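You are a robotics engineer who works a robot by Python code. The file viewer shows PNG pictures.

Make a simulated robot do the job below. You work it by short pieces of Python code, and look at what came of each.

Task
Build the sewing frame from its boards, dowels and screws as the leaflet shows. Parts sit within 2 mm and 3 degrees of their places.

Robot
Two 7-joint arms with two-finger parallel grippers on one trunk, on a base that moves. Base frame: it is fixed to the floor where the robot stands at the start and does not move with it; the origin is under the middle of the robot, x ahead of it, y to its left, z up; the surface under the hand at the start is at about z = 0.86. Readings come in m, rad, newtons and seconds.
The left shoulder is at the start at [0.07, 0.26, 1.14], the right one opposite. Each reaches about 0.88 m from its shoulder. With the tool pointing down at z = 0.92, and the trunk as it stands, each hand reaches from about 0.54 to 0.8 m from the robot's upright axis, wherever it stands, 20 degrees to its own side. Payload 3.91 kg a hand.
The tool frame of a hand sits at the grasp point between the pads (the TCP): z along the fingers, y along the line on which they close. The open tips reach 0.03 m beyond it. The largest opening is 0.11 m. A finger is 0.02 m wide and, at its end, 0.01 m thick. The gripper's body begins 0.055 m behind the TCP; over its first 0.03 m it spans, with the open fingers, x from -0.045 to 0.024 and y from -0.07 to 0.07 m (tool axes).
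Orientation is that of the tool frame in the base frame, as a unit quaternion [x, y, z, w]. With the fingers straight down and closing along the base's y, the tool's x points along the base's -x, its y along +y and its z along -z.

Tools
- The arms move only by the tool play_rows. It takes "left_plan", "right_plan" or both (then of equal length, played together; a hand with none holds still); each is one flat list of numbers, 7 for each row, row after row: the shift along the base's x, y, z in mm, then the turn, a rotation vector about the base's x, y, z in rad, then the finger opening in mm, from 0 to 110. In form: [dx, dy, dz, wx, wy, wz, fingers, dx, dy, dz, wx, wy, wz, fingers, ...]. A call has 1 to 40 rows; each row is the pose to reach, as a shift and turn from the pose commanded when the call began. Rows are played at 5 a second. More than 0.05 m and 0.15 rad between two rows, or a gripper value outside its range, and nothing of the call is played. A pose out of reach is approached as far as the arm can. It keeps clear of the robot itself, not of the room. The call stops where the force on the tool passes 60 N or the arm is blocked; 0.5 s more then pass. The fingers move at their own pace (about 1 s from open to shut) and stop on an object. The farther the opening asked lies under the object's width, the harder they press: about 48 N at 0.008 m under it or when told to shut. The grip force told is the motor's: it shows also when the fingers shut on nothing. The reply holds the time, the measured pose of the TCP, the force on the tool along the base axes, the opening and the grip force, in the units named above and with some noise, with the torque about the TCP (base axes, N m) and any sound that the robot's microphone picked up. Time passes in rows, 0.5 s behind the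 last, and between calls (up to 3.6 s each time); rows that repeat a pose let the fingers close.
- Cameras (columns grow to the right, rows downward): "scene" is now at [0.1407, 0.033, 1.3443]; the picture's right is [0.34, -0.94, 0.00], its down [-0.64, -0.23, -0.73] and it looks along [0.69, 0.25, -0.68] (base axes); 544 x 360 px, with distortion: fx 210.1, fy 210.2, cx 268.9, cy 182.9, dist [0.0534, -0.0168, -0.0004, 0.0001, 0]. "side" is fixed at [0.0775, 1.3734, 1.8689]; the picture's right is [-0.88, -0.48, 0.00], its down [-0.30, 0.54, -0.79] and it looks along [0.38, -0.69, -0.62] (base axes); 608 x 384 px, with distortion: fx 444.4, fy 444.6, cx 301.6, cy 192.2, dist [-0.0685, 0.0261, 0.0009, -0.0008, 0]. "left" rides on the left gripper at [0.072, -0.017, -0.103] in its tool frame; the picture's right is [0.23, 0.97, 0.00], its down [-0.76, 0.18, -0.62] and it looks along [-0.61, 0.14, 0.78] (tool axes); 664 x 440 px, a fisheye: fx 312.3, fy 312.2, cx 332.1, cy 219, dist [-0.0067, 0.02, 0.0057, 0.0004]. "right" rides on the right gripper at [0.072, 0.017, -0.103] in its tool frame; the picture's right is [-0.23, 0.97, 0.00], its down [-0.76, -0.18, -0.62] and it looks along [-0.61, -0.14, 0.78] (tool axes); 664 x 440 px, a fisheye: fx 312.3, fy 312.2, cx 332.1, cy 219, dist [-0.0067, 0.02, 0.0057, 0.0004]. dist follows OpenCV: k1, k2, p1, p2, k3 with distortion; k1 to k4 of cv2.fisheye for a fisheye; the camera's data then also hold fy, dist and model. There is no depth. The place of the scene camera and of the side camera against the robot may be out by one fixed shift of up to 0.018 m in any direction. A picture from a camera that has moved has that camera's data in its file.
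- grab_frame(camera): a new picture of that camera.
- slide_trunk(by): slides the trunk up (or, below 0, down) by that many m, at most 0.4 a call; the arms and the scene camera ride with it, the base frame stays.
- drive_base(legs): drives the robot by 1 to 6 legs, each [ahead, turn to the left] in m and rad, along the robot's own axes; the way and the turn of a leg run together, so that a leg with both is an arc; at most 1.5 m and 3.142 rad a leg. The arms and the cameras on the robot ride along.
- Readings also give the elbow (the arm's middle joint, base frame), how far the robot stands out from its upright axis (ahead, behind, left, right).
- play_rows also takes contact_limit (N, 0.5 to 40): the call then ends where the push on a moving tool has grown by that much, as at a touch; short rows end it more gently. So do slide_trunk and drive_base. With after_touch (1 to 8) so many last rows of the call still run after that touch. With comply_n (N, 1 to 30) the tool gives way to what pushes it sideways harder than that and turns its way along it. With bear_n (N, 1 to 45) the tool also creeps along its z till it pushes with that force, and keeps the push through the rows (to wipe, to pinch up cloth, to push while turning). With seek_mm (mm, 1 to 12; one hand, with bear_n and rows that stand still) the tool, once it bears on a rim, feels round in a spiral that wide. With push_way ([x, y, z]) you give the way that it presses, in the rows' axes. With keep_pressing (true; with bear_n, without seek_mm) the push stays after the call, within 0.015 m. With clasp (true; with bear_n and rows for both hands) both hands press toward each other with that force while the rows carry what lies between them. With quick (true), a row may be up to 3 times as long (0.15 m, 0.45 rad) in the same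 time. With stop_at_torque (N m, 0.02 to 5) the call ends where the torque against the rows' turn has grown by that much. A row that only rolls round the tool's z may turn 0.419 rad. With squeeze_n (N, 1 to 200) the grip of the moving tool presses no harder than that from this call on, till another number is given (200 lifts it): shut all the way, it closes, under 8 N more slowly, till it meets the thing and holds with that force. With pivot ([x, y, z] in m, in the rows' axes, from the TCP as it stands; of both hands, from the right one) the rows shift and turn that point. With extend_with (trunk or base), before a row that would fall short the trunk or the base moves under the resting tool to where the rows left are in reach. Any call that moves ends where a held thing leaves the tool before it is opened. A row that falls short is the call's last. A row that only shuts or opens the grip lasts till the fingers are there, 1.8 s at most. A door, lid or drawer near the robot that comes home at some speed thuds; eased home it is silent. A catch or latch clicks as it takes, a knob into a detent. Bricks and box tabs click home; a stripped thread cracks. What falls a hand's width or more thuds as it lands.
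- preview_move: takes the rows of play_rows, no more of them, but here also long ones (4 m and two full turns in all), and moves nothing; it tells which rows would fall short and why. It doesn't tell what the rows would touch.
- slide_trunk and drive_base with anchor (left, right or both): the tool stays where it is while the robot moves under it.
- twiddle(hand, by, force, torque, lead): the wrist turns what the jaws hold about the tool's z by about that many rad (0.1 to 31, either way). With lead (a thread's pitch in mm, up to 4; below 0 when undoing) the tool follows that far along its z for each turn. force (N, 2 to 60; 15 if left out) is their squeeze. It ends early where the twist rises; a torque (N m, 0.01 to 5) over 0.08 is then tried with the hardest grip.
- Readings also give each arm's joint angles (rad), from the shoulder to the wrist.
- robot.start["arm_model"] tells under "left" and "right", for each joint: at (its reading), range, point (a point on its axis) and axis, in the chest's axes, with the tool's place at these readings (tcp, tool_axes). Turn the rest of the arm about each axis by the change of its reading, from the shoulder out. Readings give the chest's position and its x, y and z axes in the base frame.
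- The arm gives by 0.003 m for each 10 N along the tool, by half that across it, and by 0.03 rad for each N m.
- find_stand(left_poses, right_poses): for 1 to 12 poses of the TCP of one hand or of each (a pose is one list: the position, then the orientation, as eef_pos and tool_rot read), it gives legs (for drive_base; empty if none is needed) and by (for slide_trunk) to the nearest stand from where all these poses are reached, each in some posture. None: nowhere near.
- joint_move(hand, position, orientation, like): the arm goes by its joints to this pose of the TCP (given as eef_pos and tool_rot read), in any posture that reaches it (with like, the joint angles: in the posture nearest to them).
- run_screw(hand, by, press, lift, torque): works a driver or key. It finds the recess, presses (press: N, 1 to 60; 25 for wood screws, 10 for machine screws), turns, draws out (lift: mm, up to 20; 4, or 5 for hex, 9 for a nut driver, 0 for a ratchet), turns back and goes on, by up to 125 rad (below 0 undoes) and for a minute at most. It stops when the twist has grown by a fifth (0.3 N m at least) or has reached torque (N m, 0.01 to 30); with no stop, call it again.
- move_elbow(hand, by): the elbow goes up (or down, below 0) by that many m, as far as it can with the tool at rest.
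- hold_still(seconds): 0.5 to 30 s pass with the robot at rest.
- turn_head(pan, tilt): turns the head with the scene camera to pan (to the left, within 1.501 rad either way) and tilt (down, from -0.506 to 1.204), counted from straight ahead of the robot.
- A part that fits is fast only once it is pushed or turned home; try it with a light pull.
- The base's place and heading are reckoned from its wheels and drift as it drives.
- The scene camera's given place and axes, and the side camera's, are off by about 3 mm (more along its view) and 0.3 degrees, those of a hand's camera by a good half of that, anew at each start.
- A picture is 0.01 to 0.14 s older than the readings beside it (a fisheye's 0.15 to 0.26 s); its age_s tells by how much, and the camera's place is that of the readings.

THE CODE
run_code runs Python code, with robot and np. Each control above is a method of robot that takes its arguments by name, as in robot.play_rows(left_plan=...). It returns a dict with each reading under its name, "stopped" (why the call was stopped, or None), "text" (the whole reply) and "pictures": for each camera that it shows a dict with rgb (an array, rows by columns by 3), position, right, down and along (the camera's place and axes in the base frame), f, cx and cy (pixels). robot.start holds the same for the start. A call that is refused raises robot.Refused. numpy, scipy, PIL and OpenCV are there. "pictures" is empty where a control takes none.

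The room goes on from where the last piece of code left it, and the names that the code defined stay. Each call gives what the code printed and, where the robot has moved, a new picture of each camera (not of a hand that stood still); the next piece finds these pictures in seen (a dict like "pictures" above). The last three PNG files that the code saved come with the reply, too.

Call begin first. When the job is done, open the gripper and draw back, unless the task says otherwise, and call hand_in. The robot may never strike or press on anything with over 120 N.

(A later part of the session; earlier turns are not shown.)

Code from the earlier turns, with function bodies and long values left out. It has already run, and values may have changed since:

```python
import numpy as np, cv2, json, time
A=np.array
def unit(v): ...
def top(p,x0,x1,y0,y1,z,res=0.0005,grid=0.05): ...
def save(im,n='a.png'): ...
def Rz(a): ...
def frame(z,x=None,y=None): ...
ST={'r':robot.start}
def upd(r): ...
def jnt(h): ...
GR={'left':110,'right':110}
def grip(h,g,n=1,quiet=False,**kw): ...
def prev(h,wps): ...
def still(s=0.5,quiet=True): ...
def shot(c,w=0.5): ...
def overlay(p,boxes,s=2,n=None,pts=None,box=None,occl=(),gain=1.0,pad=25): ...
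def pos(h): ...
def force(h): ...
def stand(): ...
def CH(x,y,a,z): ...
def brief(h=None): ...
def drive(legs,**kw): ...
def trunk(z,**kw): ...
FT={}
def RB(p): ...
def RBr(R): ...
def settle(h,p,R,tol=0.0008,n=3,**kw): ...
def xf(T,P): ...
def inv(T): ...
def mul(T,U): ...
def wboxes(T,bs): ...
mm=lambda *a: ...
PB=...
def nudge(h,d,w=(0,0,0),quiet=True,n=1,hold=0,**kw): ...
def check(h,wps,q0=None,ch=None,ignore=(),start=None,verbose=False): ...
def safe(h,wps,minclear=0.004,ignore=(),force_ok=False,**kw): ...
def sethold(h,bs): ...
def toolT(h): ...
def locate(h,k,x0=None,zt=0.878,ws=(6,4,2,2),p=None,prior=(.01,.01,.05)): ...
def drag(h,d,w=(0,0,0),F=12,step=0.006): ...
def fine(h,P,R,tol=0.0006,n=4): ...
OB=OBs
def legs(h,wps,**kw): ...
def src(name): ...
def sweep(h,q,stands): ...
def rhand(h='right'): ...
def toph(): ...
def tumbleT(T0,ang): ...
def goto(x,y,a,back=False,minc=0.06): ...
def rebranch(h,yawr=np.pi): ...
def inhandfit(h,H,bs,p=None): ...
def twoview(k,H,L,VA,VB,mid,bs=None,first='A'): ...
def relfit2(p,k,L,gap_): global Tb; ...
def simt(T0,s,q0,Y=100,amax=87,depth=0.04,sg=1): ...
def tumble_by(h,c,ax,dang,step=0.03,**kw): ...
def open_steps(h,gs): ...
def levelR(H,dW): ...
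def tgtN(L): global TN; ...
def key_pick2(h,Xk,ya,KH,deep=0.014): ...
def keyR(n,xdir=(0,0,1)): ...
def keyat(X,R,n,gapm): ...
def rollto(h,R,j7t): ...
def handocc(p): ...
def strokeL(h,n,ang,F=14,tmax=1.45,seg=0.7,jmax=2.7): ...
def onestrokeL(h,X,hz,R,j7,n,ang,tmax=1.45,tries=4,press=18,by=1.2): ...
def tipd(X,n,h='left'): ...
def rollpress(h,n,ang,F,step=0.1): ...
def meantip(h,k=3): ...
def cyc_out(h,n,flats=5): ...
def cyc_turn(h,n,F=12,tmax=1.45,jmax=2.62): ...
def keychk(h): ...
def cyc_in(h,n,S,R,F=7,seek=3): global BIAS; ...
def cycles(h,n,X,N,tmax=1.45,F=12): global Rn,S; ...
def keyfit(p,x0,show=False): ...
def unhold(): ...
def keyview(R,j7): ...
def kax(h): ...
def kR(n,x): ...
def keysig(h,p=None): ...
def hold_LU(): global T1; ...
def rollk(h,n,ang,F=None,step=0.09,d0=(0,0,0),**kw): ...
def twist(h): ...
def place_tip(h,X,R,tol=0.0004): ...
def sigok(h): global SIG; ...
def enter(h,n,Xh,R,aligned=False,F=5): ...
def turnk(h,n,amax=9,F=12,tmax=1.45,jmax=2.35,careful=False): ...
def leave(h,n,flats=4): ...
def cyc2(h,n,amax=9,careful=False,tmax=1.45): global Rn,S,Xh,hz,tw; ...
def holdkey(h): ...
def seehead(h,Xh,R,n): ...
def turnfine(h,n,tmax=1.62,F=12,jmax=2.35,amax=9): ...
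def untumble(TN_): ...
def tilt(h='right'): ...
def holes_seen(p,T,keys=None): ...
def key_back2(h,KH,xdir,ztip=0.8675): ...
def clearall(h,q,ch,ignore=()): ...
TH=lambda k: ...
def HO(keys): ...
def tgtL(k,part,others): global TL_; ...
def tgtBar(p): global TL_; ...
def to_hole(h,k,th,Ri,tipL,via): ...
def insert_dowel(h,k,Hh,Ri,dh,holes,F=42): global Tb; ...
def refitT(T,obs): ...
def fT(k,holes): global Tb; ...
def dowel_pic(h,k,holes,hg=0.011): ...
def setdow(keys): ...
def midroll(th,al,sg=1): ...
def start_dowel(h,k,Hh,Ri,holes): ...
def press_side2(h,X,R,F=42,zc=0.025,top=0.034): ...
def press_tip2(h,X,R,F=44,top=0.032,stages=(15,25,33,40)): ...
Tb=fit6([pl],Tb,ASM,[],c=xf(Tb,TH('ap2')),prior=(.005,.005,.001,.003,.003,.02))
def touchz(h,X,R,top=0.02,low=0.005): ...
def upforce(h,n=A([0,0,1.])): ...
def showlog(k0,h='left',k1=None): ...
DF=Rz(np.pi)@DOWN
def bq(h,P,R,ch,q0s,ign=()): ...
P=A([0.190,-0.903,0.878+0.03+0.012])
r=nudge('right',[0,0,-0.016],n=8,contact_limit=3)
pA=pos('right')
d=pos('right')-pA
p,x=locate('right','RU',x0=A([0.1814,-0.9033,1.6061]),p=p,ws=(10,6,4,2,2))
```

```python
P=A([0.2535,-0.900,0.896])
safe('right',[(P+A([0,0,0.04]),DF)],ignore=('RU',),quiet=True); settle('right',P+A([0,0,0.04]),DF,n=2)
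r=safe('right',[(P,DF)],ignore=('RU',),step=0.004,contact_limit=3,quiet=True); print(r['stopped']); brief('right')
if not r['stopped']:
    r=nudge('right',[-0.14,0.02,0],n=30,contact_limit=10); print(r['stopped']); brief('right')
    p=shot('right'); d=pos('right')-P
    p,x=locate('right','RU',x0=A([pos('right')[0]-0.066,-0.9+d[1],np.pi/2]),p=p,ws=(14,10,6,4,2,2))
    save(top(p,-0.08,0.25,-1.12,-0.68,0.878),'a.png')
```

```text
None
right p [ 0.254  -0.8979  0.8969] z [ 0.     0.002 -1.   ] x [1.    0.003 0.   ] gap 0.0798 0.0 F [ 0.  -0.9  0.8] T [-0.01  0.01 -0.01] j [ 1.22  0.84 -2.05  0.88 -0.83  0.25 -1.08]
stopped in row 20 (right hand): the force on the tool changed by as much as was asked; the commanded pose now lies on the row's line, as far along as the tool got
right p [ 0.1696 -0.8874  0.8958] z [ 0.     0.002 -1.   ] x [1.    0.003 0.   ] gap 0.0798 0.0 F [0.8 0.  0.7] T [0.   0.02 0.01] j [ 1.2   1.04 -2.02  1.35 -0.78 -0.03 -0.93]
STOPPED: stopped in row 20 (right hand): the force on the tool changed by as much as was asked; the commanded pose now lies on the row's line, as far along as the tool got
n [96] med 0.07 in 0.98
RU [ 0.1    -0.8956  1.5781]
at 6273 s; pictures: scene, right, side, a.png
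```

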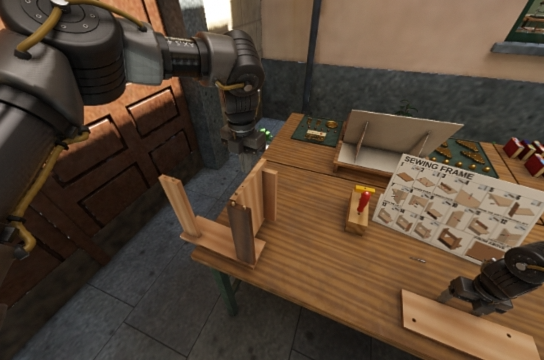

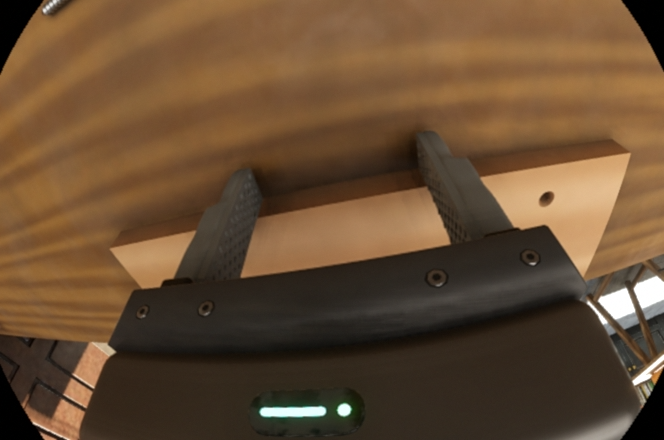

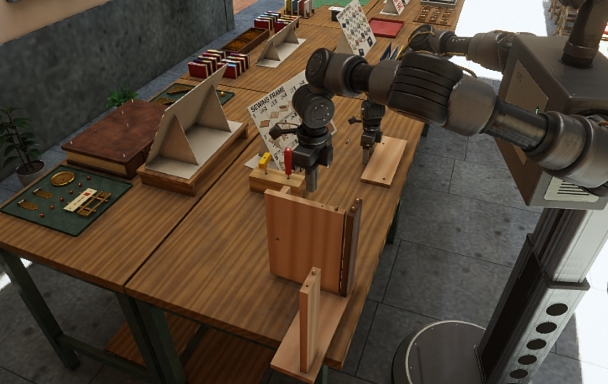

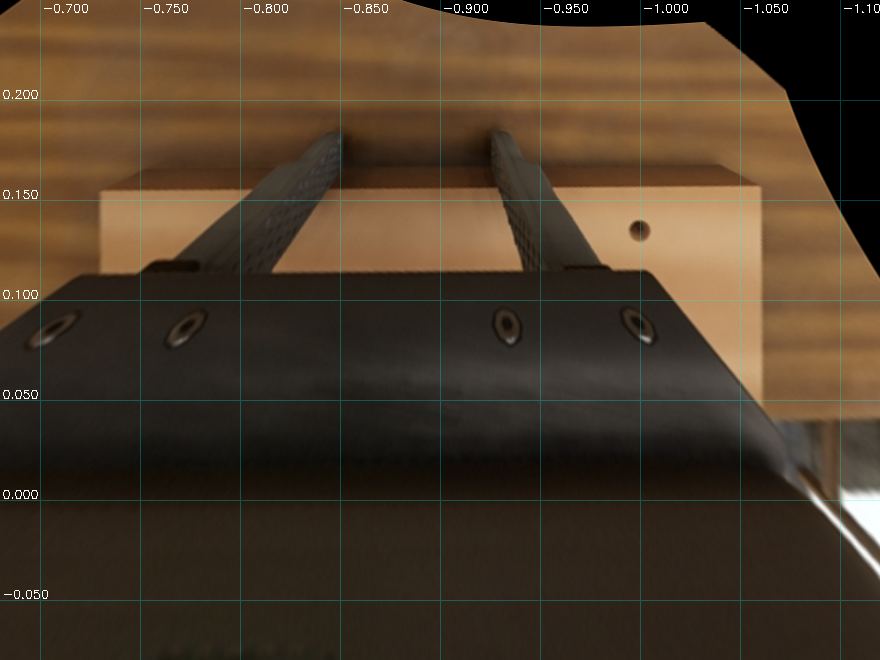

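```python
for i in range(4):
    dx=0.100-pos('right')[0]
    if dx>-0.003: break
    r=nudge('right',[dx,0,0],n=max(3,int(-dx/0.0025)),contact_limit=12); print(r['stopped'] and 'stop',np.round(pos('right'),4),np.round(force('right'),1))
Pp=pos('right')
nudge('right',[0.005,0,0],n=2); nudge('right',[0,0,0.04],n=3)
OB.pop('RU'); legs('right',[(A([0.09,-0.895,1.05]),DF)])
p=shot('right'); p,x=locate('right','RU',x0=A([Pp[0]-0.067,-0.8956,np.pi/2]),p=p,ws=(10,6,4,2,2))
save(top(p,-0.08,0.25,-1.15,-0.65,0.860,grid=0.02),'a.png')
```

```text
None [ 0.0994 -0.8866  0.8974] [2.  0.3 1.2]
n [238] med 0.09 in 0.97
RU [ 0.0337 -0.8953  1.5761]
at 6283 s; pictures: scene, right, side, a.png
```

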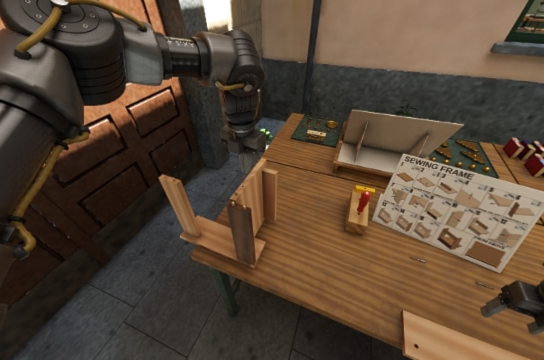

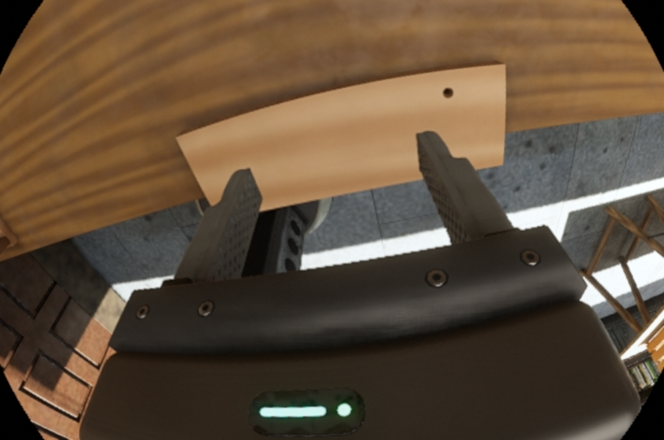

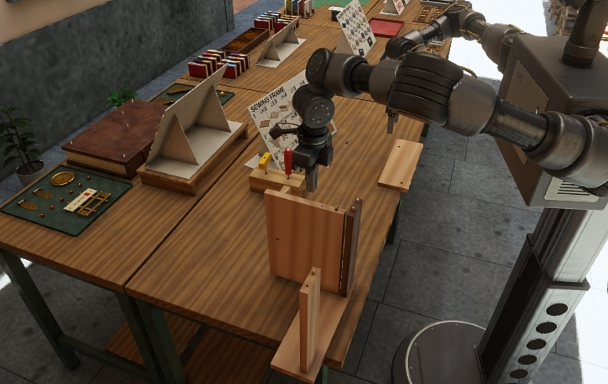

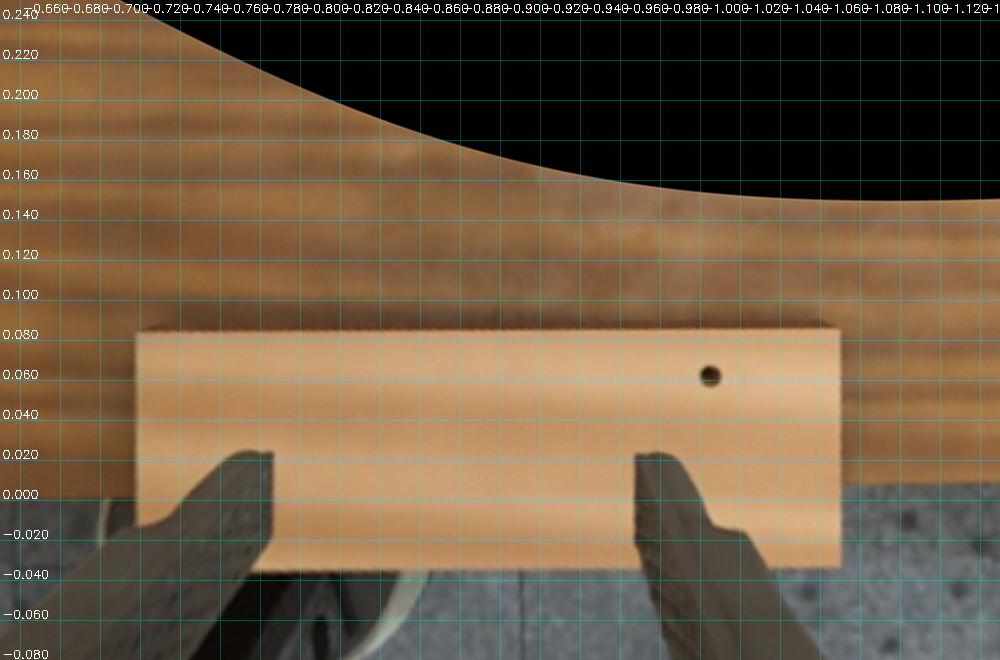

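```python
P=A([0.1055,-0.895,0.897])
legs('right',[(P+A([0,0,0.04]),DF)],ignore=('RU',)); settle('right',P+A([0,0,0.04]),DF,n=2)
r=safe('right',[(P,DF)],ignore=('RU',),step=0.004,contact_limit=3,quiet=True); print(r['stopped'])
if not r['stopped']:
    dx=0.0875-pos('right')[0]; r=nudge('right',[dx,0,0],n=14,contact_limit=10); print(r['stopped'],pos('right'))
Pp=pos('right')
nudge('right',[0.005,0,0],n=2); nudge('right',[0,0,0.04],n=3)
OB.pop('RU'); legs('right',[(A([0.08,-0.895,1.05]),DF)])
p=shot('right'); p,x=locate('right','RU',x0=A([Pp[0]-0.066,-0.8956,np.pi/2]),p=p,ws=(10,6,4,2,2))
save(top(p,-0.08,0.15,-1.15,-0.65,0.860,grid=0.02),'a.png')
for n in ['reg','applyW','legs_to','drive','sweep','RB','RBr','travel']: src(n); print()
```

```text
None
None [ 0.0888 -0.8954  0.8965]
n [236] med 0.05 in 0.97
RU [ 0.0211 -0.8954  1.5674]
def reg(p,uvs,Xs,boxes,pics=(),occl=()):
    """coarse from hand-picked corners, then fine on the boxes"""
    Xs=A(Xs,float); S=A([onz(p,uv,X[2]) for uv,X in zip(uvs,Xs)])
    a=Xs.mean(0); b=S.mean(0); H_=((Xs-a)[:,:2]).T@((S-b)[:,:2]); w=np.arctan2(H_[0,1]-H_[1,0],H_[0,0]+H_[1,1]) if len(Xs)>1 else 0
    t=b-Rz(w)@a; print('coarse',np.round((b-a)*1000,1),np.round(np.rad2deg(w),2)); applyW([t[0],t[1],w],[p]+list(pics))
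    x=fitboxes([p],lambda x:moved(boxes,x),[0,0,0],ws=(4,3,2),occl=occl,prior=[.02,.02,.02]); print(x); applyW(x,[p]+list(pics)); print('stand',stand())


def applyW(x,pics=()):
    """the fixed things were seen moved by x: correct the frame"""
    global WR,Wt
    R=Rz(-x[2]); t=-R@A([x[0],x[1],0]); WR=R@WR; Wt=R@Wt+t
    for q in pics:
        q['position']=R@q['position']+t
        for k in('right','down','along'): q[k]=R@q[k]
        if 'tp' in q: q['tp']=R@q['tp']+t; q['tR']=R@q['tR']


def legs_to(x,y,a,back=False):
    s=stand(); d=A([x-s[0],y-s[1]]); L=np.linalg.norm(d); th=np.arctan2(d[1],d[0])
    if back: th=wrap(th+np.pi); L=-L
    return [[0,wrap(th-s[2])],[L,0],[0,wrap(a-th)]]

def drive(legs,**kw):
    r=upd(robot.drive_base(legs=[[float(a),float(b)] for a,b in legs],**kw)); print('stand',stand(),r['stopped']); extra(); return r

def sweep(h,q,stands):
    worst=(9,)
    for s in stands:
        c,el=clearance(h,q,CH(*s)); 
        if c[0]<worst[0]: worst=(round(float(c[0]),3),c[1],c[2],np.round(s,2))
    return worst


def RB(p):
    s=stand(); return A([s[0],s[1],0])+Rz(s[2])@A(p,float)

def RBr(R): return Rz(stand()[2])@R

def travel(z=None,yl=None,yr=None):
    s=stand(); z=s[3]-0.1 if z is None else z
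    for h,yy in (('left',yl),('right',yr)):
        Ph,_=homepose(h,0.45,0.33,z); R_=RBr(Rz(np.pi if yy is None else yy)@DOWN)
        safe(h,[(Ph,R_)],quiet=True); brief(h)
at 6295 s; pictures: scene, right, side, a.png
```

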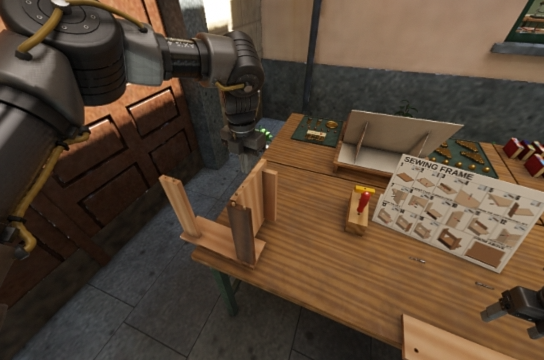

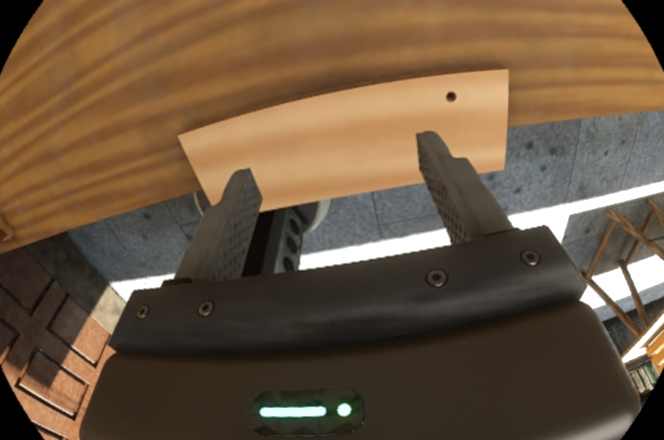

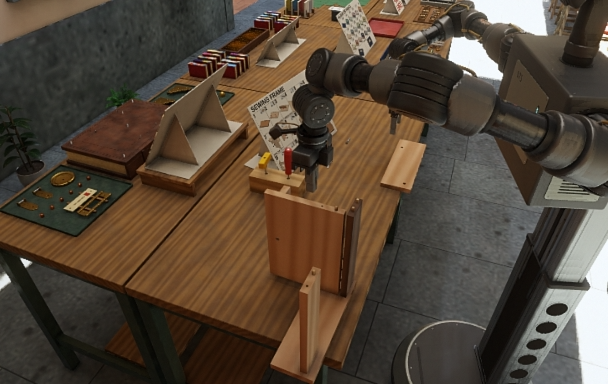

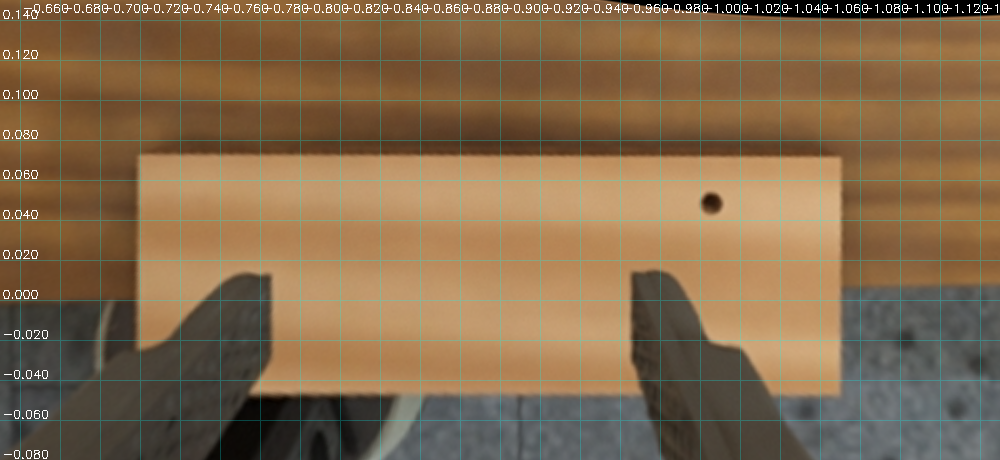

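```python
legs('left',[(pos('left')+A([0,0,0.08]),None)])
s=stand(); Pl=RB([0.42,0.40,1.33]); print(Pl,check('left',[(Pl,RBr(DF))]))
legs('left',[(Pl,RBr(DF))])
Pr=RB([0.40,-0.40,1.10]); print(Pr,check('right',[(Pr,DF)]))
legs('right',[(Pr,DF)])
route=[(s[0],s[1],a,s[3]) for a in np.linspace(s[2],0,6)]+[(s[0]-t,s[1],0,s[3]) for t in np.linspace(0,0.24,6)]
print(sweep('left',A(jnt('left')),route),sweep('right',A(jnt('right')),route))
```

```text
[-0.1174  0.011   1.33  ] {'clear': 0.195, 'part': 'body', 'what': 'dow', 'err': 0.0, 'elbow': 1.597, 'q': array([ 2.49,  0.95, -2.22,  2.09, -1.46,  0.5 , -0.57]), 'tight': [(5, 0.01)]}
[ 0.1    -0.7595  1.1   ] {'clear': 0.234, 'part': 'body', 'what': 'RU', 'err': 0.0, 'elbow': 1.4, 'q': array([ 1.55,  1.11, -1.76,  2.13, -1.4 , -0.12, -0.26]), 'tight': [(5, 0.07)]}
(0.199, 'body', 'dow', array([-0.4 , -0.5 ,  0.  ,  1.42])) (0.261, 'camera', 'leaflet', array([-0.4 , -0.5 ,  0.3 ,  1.42]))
at 6301 s; pictures: scene, right, left, side
```

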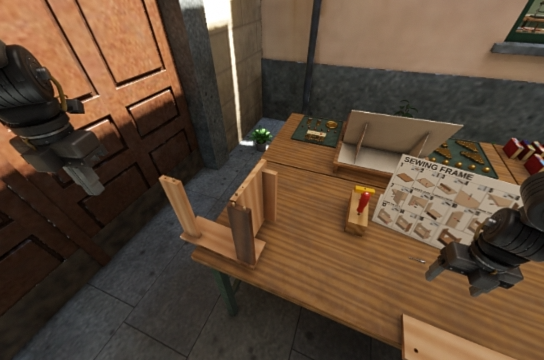

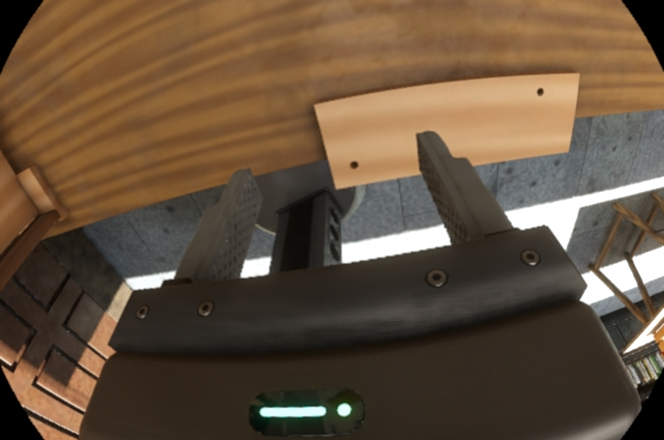

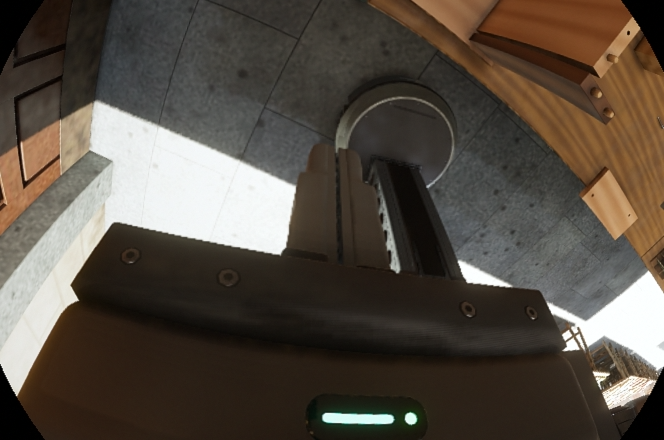

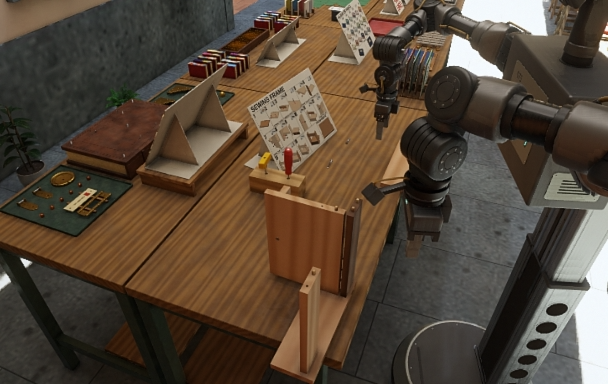

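```python
s=stand(); drive([[0,-s[2]],[-0.25,0]])
s=stand(); print(pos('left'),pos('right'))
route=[(s[0],s[1],s[2],z) for z in np.linspace(s[3],1.28,4)]
print(sweep('left',A(jnt('left')),route),sweep('right',A(jnt('right')),route))
trunk(1.28)
Pv=A([0.03,-0.90,1.06]); print(check('right',[(Pv,DF)]))
legs('right',[(Pv,DF)],g=100)
p=shot('right'); save(top(p,-0.1,0.15,-1.15,-0.65,0.860,grid=0.02),'a.png')
```

```text
stand [-0.6461 -0.4936 -0.0123  1.4229] None
[-0.2217 -0.0986  1.3317] [-0.2486 -0.8986  1.0996]
(0.212, 'camera', 'dark', array([-0.65, -0.49, -0.01,  1.28])) (0.213, 'camera', 'RU', array([-0.65, -0.49, -0.01,  1.28]))
stand [-0.6466 -0.4938 -0.0123  1.2783] None
{'clear': 0.187, 'part': 'body', 'what': 'RU', 'err': 0.0, 'elbow': 1.296, 'q': array([ 1.75,  0.27, -2.36,  0.48, -1.36,  0.73, -1.37]), 'tight': []}
at 6310 s; pictures: scene, right, left, side, a.png
```

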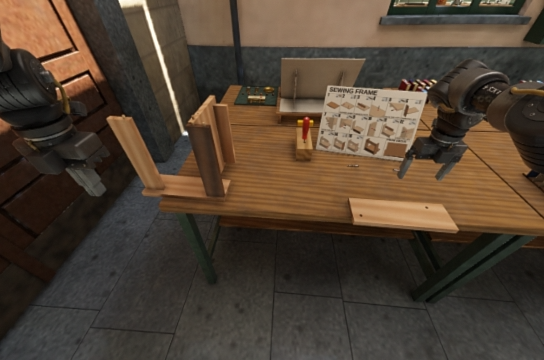

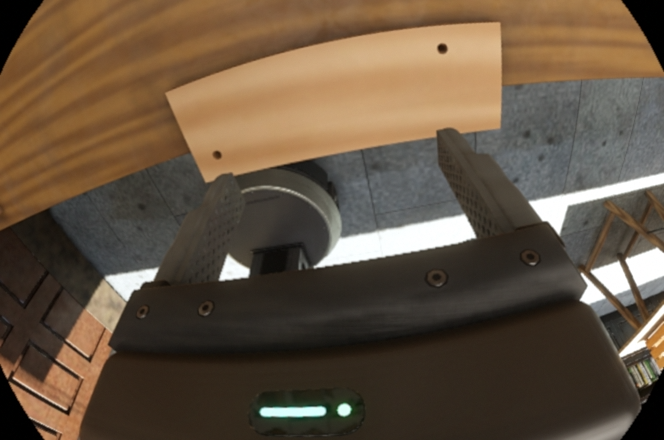

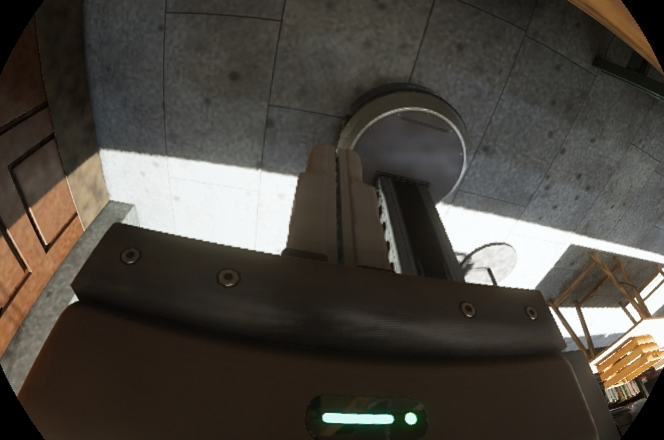

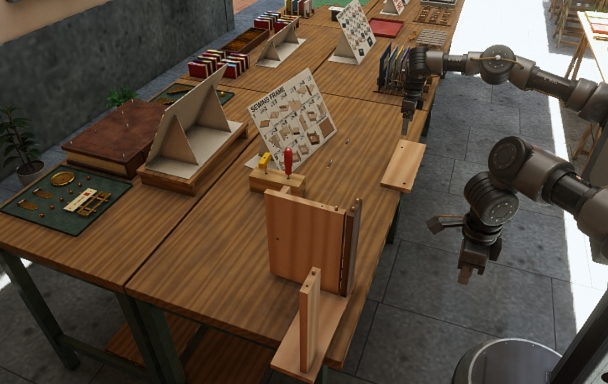

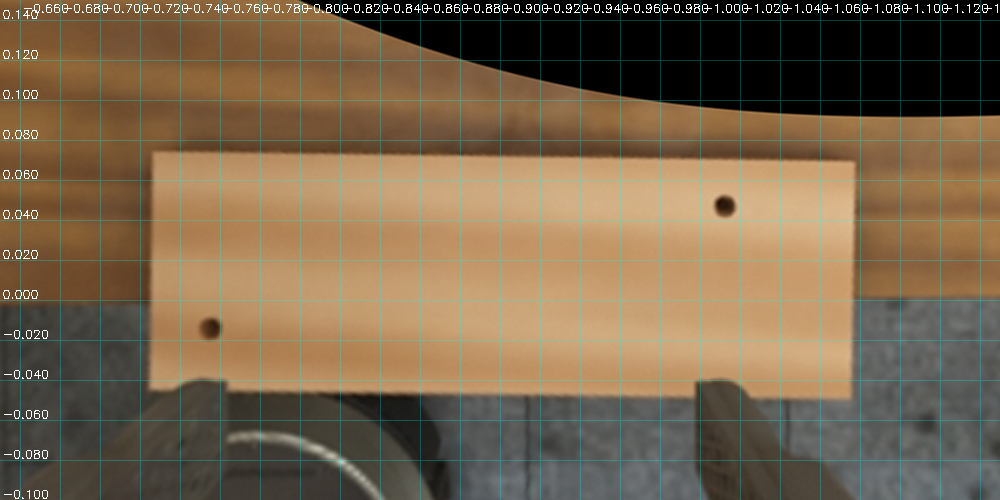

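```python
p,x=locate('right','RU',x0=A([0.019,-0.902,1.558]),p=p,ws=(8,6,4,2,2))
# product frame of the lying RU
Rr=Rz(x[2]-np.pi/2)@np.stack([[0,0,1.],[1,0,0],[0,1,0]],1)
TR=(A([x[0],x[1],0.869])-Rr@PB['RU'][0],Rr)
Gp=xf(TR,mm(159,5,105)); Rg=frame(Rr[:,1],x=-Rr[:,2]); print(Gp,Rg)
pre=Gp-Rg[:,2]*0.08
W=[(A([-0.13,-0.96,1.04]),DF),(A([-0.13,-0.96,1.0]),frame([0.7,0,-0.7],x=[0.5,-0.7,0.5])),(pre+A([0,0,0.05]),Rg),(pre,Rg)]
print(check('right',W)); print(prev('right',W))
```

```text
n [270] med 0.05 in 0.99
RU [ 0.0179 -0.9018  1.5571]
[-0.034  -0.9611  0.869 ] [[-0.0137  0.      0.9999]
 [-0.9999 -0.     -0.0137]
 [ 0.     -1.      0.    ]]
{'clear': 0.13, 'part': 'body', 'what': 'RU', 'err': 0.0, 'elbow': 1.081, 'q': array([ 0.7 ,  0.92, -2.03,  1.37,  1.36, -0.37, -0.31]), 'tight': []}
every row is in reach
at 6310 s; pictures: scene, side
```

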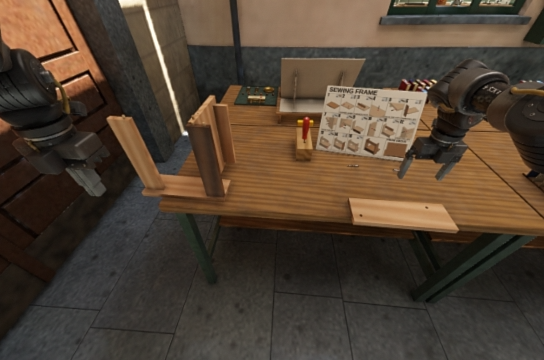

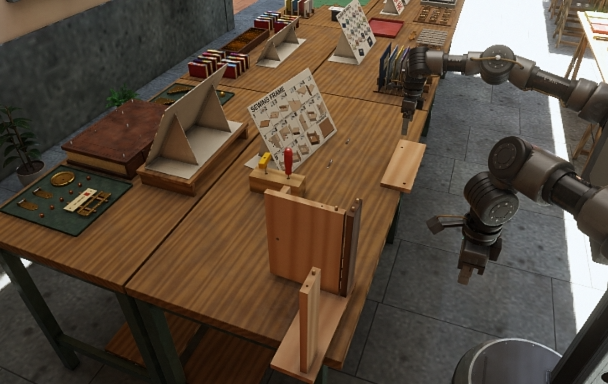

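```python
legs('right',W,g=40); settle('right',pre,Rg,n=2); brief('right')
p=shot('right'); src('overlay'); src('zoom'); src('fit6')
save(overlay(p,wboxes(TR,[PB['RU']])),'a.png')
```

```text
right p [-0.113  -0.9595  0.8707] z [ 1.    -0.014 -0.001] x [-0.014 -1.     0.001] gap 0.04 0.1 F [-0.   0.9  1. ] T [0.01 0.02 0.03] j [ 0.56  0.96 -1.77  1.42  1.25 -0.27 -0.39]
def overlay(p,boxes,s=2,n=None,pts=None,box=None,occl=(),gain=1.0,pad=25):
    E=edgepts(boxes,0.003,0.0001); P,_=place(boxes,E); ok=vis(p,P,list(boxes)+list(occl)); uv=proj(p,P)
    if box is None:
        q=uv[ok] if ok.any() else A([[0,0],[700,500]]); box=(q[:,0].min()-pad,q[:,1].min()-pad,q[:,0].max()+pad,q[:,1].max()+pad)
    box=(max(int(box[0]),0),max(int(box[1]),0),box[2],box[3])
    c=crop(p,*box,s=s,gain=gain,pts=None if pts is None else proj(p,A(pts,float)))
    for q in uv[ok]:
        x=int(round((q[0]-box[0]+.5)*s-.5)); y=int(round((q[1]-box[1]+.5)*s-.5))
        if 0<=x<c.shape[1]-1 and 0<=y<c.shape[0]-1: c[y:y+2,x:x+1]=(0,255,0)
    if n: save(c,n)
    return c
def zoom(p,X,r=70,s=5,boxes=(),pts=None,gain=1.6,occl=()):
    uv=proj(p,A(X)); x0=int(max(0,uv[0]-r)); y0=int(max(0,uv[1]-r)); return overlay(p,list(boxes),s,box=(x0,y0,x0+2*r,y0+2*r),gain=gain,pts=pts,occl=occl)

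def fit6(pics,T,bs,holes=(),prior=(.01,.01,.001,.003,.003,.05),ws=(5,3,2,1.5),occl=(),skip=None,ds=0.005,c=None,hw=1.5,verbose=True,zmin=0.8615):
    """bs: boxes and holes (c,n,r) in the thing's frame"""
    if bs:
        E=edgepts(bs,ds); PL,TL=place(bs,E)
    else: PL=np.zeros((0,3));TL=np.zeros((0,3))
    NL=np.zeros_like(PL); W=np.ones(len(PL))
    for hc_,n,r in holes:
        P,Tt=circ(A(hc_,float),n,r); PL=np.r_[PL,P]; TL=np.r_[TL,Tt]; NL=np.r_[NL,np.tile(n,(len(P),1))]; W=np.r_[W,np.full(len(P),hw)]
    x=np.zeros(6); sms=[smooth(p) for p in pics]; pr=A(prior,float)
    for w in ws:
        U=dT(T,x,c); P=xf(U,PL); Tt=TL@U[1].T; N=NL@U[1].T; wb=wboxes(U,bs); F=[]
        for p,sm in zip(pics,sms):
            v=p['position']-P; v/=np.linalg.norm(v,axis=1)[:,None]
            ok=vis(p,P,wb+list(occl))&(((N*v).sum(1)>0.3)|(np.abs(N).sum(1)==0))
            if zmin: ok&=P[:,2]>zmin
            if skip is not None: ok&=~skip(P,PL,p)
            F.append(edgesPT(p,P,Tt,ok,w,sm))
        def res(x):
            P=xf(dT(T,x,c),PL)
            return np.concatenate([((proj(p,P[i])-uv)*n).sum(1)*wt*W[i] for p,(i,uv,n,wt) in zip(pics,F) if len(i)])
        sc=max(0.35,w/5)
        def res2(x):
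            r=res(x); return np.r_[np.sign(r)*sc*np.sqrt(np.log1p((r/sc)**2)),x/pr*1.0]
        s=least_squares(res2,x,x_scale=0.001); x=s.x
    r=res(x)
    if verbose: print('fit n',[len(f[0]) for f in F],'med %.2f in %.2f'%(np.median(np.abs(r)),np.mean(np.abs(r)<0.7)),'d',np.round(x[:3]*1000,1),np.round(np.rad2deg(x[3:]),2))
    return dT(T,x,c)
at 6319 s; pictures: scene, right, side, a.png
```

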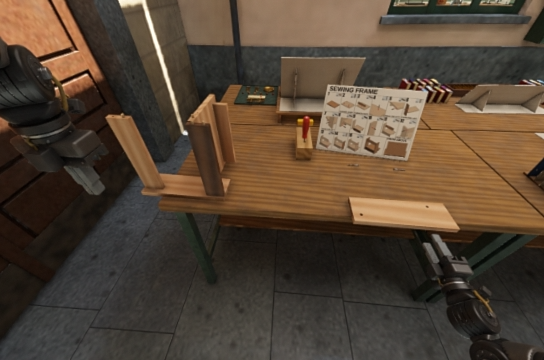

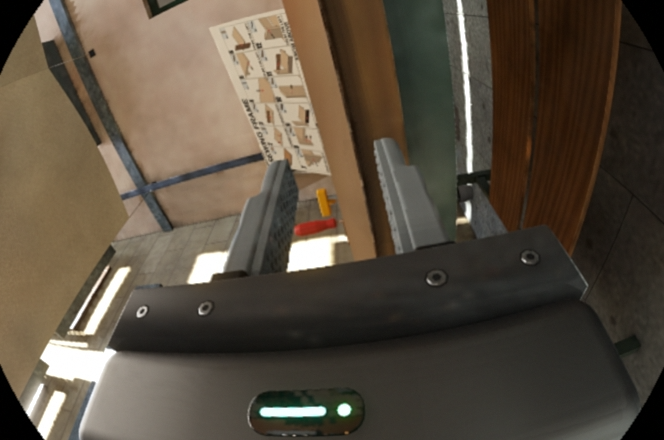

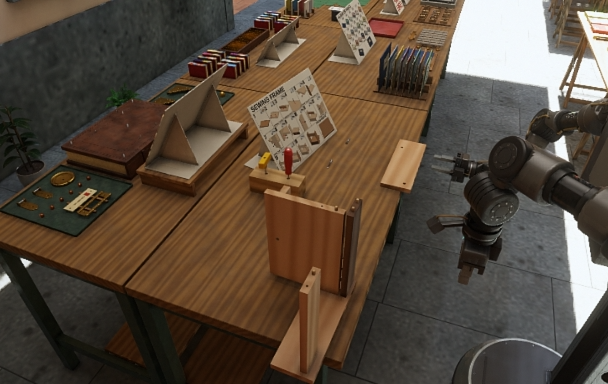

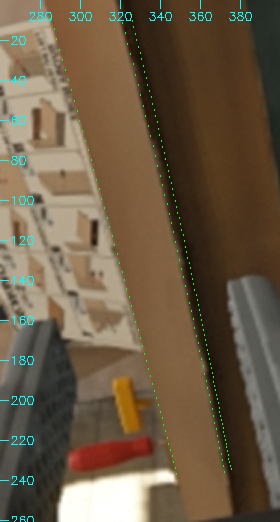

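```python
src('fine'); src('grip')
r=safe('right',[(Gp-Rg[:,2]*0.045,Rg)],ignore=('RU',),quiet=True); fine('right',Gp-Rg[:,2]*0.045,Rg,tol=0.0008,n=2)
r=nudge('right',Rg[:,2]*0.044,n=15,contact_limit=3); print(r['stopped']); brief('right')
if not r['stopped']:
    d=Gp-pos('right'); print(np.round(d*1000,1))
    grip('right',24,2,quiet=True); print(force('right'))
    r=upd(robot.play_rows(right_plan=[0,0,0,0,0,0,0]*6,squeeze_n=200)); GR['right']=0; brief('right')
```

```text
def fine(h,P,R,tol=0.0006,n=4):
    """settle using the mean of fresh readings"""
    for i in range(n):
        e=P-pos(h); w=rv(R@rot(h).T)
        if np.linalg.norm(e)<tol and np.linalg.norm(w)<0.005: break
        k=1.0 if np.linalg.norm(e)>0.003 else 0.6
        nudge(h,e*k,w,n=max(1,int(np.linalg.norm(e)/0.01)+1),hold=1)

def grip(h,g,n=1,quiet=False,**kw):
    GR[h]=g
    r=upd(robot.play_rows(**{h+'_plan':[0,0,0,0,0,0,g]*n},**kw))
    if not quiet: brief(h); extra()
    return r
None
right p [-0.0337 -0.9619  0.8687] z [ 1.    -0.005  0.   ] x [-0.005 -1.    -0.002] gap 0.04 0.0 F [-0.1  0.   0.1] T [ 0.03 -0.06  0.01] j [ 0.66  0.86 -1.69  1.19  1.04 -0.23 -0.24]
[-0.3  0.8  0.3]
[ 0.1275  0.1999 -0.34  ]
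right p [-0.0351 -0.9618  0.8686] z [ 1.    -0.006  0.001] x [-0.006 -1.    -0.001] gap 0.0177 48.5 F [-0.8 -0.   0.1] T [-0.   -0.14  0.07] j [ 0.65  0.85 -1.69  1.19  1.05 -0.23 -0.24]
at 6327 s; pictures: scene, right, side
```

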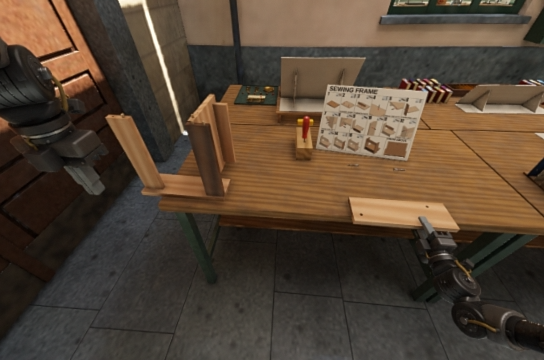

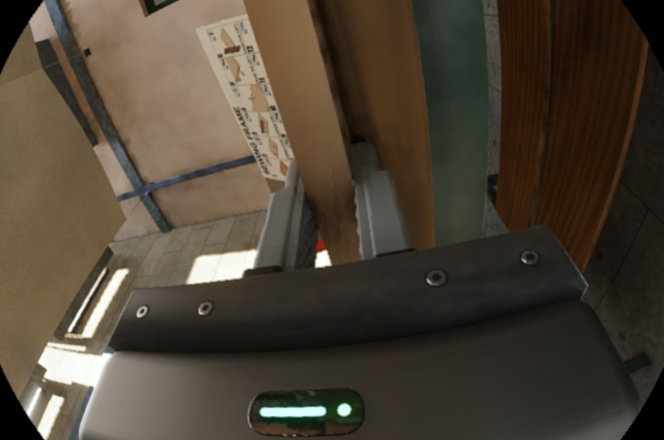

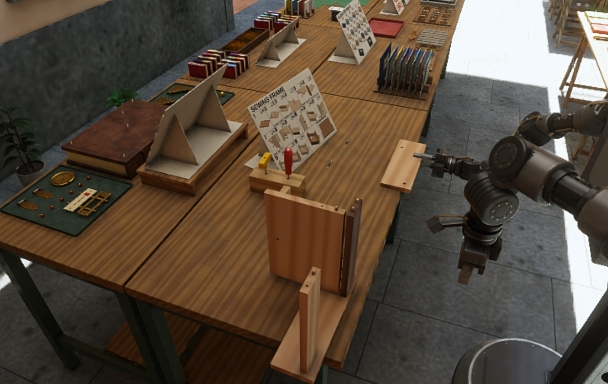

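```python
HRU_=mul(inv(toolT('right')),TR); print(np.round(HRU_[0]*1000,1),np.round(HRU_[1],3))
OB.pop('RU')
r=nudge('right',[-0.002,0,0.03],n=10,contact_limit=12); print(r['stopped'])
sethold('right',wboxes(HRU_,[PB['RU']])); still(1.0); brief('right')
p=shot('right'); save(overlay(p,wboxes(mul(toolT('right'),HRU_),[PB['RU']]),occl=rhand()),'a.png')
```

```text
[104.4 158.5  -4.8] [[-0.001  0.007 -1.   ]
 [-1.     0.001  0.001]
 [ 0.001  1.     0.007]]
None
right p [-0.0365 -0.9627  0.8997] z [ 1.    -0.005 -0.004] x [-0.005 -1.     0.006] gap 0.0177 48.0 F [-0.1  0.1 -4.6] T [-0.28  0.23  0.  ] j [ 0.69  0.93 -1.68  1.34  1.02 -0.27 -0.31]
at 6331 s; pictures: scene, right, side, a.png
```

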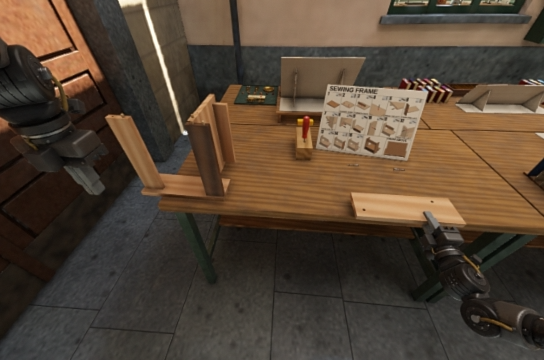

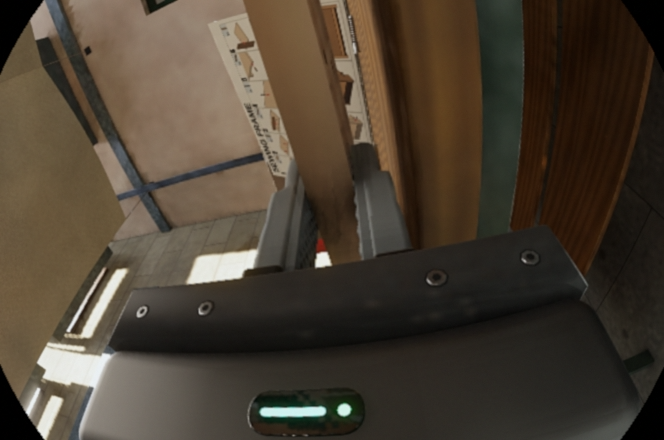

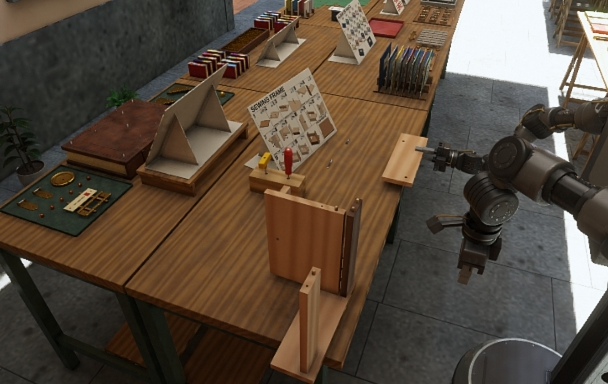

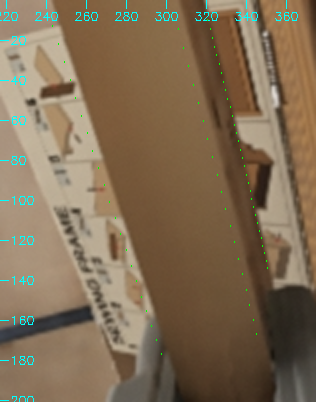

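```python
legs('right',[(pos('right')+A([-0.02,0,0.12]),Rg)])
trunk(1.40); print(pos('right'),pos('left'))
for P in ([-0.08,-0.80,1.27],[-0.08,-0.72,1.27],[-0.05,-0.72,1.27]):
    print(P,check('right',[(A(P),Rg)]))
# place stands
Gpl=xf(Tb,inv(HRU_)[0]); Rpl=Tb[1]@inv(HRU_)[1]; print(Gpl)
for st in [(-0.66,0.05,-0.25),(-0.62,0.05,-0.25),(-0.62,0.1,-0.25),(-0.60,0.12,-0.35),(-0.66,0.1,-0.1),(-0.6,0.15,-0.2)]:
    ch=CH(*st,1.40); q,m=bq('right',Gpl+A([0,0,0.01]),Rpl,ch,[A([1.03,0.26,-1.45,1.5,0.66,-0.78,-0.77])])
    ql,ml=bq('left',xf(Tb,mm(198,30,40)),DF,ch,[A(jnt('left')),A([1.9,0.2,-2.1,1.2,-1.2,0.5,-0.8])])
    ql2,ml2=bq('left',xf(Tb,mm(198,30,268)),DF,ch,[A(jnt('left')),A([1.9,0.2,-2.1,1.2,-1.2,0.5,-0.8])])
    print(st,np.round(q,2),round(m,2),'|',np.round(ql,2),round(ml,2),'|',np.round(ql2,2),round(ml2,2))
```

```text
stand [-0.6451 -0.4947 -0.0123  1.3988] None
[-0.0552 -0.9632  1.1382] [-0.2205 -0.0984  1.3076]
[-0.08, -0.8, 1.27] {'clear': 0.25, 'part': 'body', 'what': 'table', 'err': 0.0, 'elbow': 1.24, 'q': array([ 0.91,  0.9 , -1.51,  2.33,  1.34, -0.93, -1.33]), 'tight': []}
[-0.08, -0.72, 1.27] {'clear': 0.247, 'part': 'body', 'what': 'table', 'err': 0.0, 'elbow': 1.128, 'q': array([ 0.64,  0.48, -1.11,  2.33,  1.46, -0.93, -1.94]), 'tight': [(5, 0.01)]}
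[-0.05, -0.72, 1.27] {'clear': 0.245, 'part': 'body', 'what': 'table', 'err': 0.0, 'elbow': 1.18, 'q': array([ 0.84,  0.57, -1.34,  2.21,  1.46, -0.97, -1.67]), 'tight': [(5, 0.01)]}
[ 0.0321 -0.1447  1.1855]
(-0.66, 0.05, -0.25) [ 1.    0.24 -1.48  1.46  0.73 -0.75 -0.79] 0.64 | [ 1.84 -0.38 -2.55  0.53 -0.79  0.96 -0.01] -0.09 | [ 1.85 -0.14 -2.55  0.55 -1.17  0.99 -0.54] -0.01
(-0.62, 0.05, -0.25) [ 0.97  0.28 -1.54  1.62  0.89 -0.81 -0.92] 0.58 | [ 1.89 -0.38 -2.55  0.64 -0.74  0.97  0.09] -0.07 | [ 1.95 -0.03 -2.37  0.92 -1.12  0.78 -0.35] 0.2
(-0.62, 0.1, -0.25) [ 0.97  0.4  -1.5   1.66  0.78 -0.77 -0.83] 0.68 | [ 1.84 -0.38 -2.55  0.52 -0.65  1.06  0.13] -0.11 | [ 1.83 -0.25 -2.49  0.49 -1.28  0.98 -0.55] 0.08
(-0.6, 0.12, -0.35) [ 0.98  0.35 -1.5   1.64  0.7  -0.72 -0.79] 0.75 | [ 1.88 -0.38 -2.55  0.61 -0.74  0.97  0.18] -0.08 | [ 1.97 -0.   -2.31  1.01 -1.13  0.72 -0.2 ] 0.25
(-0.66, 0.1, -0.1) [ 0.97  0.54 -1.46  1.66  0.8  -0.78 -0.79] 0.67 | [ 1.81 -0.38 -2.55  0.51 -0.38  1.07  0.2 ] -0.18 | [ 1.82 -0.38 -2.55  0.44 -1.04  1.   -0.4 ] -0.05
(-0.6, 0.15, -0.2) [ 0.95  0.6  -1.49  1.79  0.8  -0.75 -0.81] 0.67 | [ 1.85 -0.38 -2.55  0.57 -0.39  1.08  0.32] -0.16 | [ 1.86 -0.38 -2.55  0.53 -1.1   1.04 -0.31] -0.01
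at 6335 s; pictures: scene, right, left, side
```

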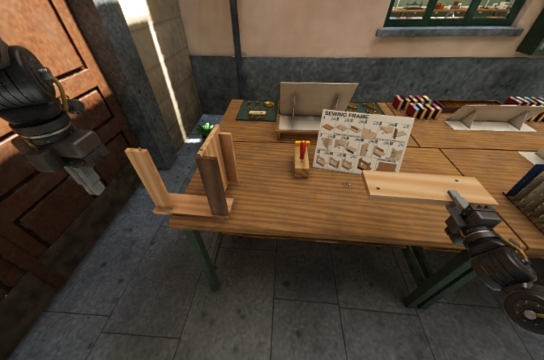

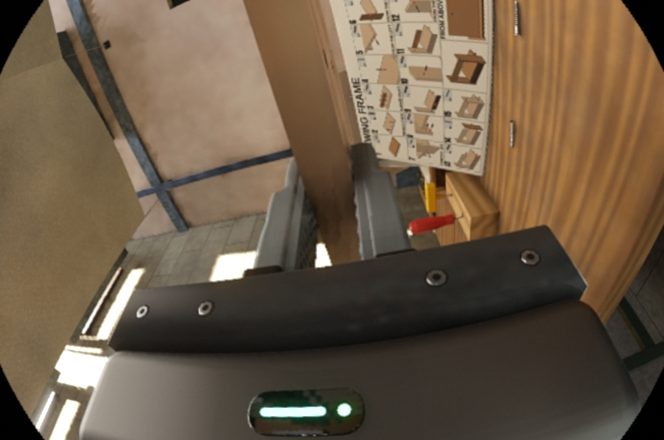

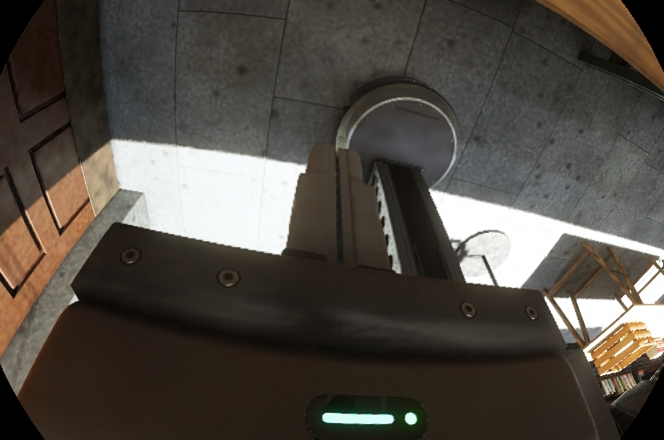

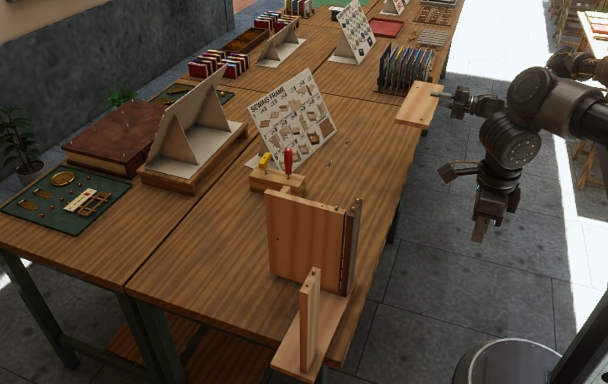

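```python
src('tcam'); 
CP=A([0.072,-0.017,-0.103]); CA=unit([-0.61,0.14,0.78]); CDn=unit([-0.76,0.18,-0.62])
def campose(C,target,up_hint,lift=0.25):
    """left tool pose so that the camera sits at C and sees target 'lift' rad above the picture's middle; picture-up ~ up_hint"""
    v=unit(A(target)-A(C)); vt=unit(CA*np.cos(lift)-CDn*np.sin(lift))
    Ft=frame(vt,x=-CDn); Fw=frame(v,x=up_hint); R=Fw@Ft.T
    return A(C)-R@CP,R
VW={'top':campose(xf(Tb,mm(430,40,200)),xf(Tb,mm(150,45,165)),[1,0,0]),
    'side':campose(xf(Tb,mm(110,20,480)),xf(Tb,mm(150,40,200)),[0,0,1]),
    'side2':campose(xf(Tb,mm(110,-120,420)),xf(Tb,mm(150,40,170)),[0,0,1])}
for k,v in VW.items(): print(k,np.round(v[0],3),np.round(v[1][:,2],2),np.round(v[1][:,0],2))
QL=[A(jnt('left')),A([1.9,0.2,-2.1,1.2,-1.2,0.5,-0.8]),A([1.0,0.8,-1.5,1.5,0,0.5,0]),A([1.0,0.8,-1.5,1.5,0,0.5,-1.5]),A([1.0,0.8,-1.5,1.5,0,0.5,1.5])]
for st in [(-0.58,0.05,-0.35),(-0.52,0.10,-0.45),(-0.5,0.15,-0.55),(-0.5,0.2,-0.5),(-0.55,0.12,-0.45),(-0.45,0.2,-0.65),(-0.45,0.25,-0.55)]:
    ch=CH(*st,1.40); q,m=bq('right',Gpl+A([0,0,0.01]),Rpl,ch,[A([1.03,0.26,-1.45,1.5,0.66,-0.78,-0.77])])
    o=[round(bq('left',xf(Tb,mm(198,30,Z)),Rz(-0.5)@DF,ch,QL[:2])[1],2) for Z in (40,150,268)]
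    print(st,np.round(q,2),round(m,2),'| press',np.round(o,2),{k:round(float(bq('left',*v,ch,QL)[1]),2) for k,v in VW.items()})
```

```text
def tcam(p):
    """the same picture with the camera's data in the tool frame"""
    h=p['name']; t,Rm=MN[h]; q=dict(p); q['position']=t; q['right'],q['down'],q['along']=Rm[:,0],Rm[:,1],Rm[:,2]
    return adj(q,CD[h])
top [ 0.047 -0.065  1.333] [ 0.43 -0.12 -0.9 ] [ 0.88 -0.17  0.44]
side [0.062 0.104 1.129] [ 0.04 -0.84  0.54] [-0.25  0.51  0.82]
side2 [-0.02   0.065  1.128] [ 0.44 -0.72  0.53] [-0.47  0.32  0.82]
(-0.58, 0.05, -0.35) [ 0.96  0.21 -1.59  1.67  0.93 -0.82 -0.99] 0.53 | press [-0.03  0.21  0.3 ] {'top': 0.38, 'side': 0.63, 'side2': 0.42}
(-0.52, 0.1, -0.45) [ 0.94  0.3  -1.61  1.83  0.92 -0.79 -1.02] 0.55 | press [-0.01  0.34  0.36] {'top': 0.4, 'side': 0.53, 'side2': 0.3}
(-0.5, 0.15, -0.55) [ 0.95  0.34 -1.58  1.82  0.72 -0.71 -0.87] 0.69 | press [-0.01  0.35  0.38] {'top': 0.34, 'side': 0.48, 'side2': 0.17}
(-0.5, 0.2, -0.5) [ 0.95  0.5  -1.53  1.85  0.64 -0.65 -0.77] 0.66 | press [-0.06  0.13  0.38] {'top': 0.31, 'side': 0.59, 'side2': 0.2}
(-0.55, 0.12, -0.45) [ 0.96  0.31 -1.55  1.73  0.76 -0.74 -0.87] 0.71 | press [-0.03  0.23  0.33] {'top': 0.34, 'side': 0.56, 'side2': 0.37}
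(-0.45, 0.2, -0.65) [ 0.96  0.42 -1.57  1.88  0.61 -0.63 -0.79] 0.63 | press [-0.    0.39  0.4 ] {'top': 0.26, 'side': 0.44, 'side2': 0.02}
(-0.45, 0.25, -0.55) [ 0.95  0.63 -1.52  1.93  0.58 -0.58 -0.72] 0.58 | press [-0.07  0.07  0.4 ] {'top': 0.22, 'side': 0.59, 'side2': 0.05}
at 6335 s; pictures: none, as the robot has not moved
```

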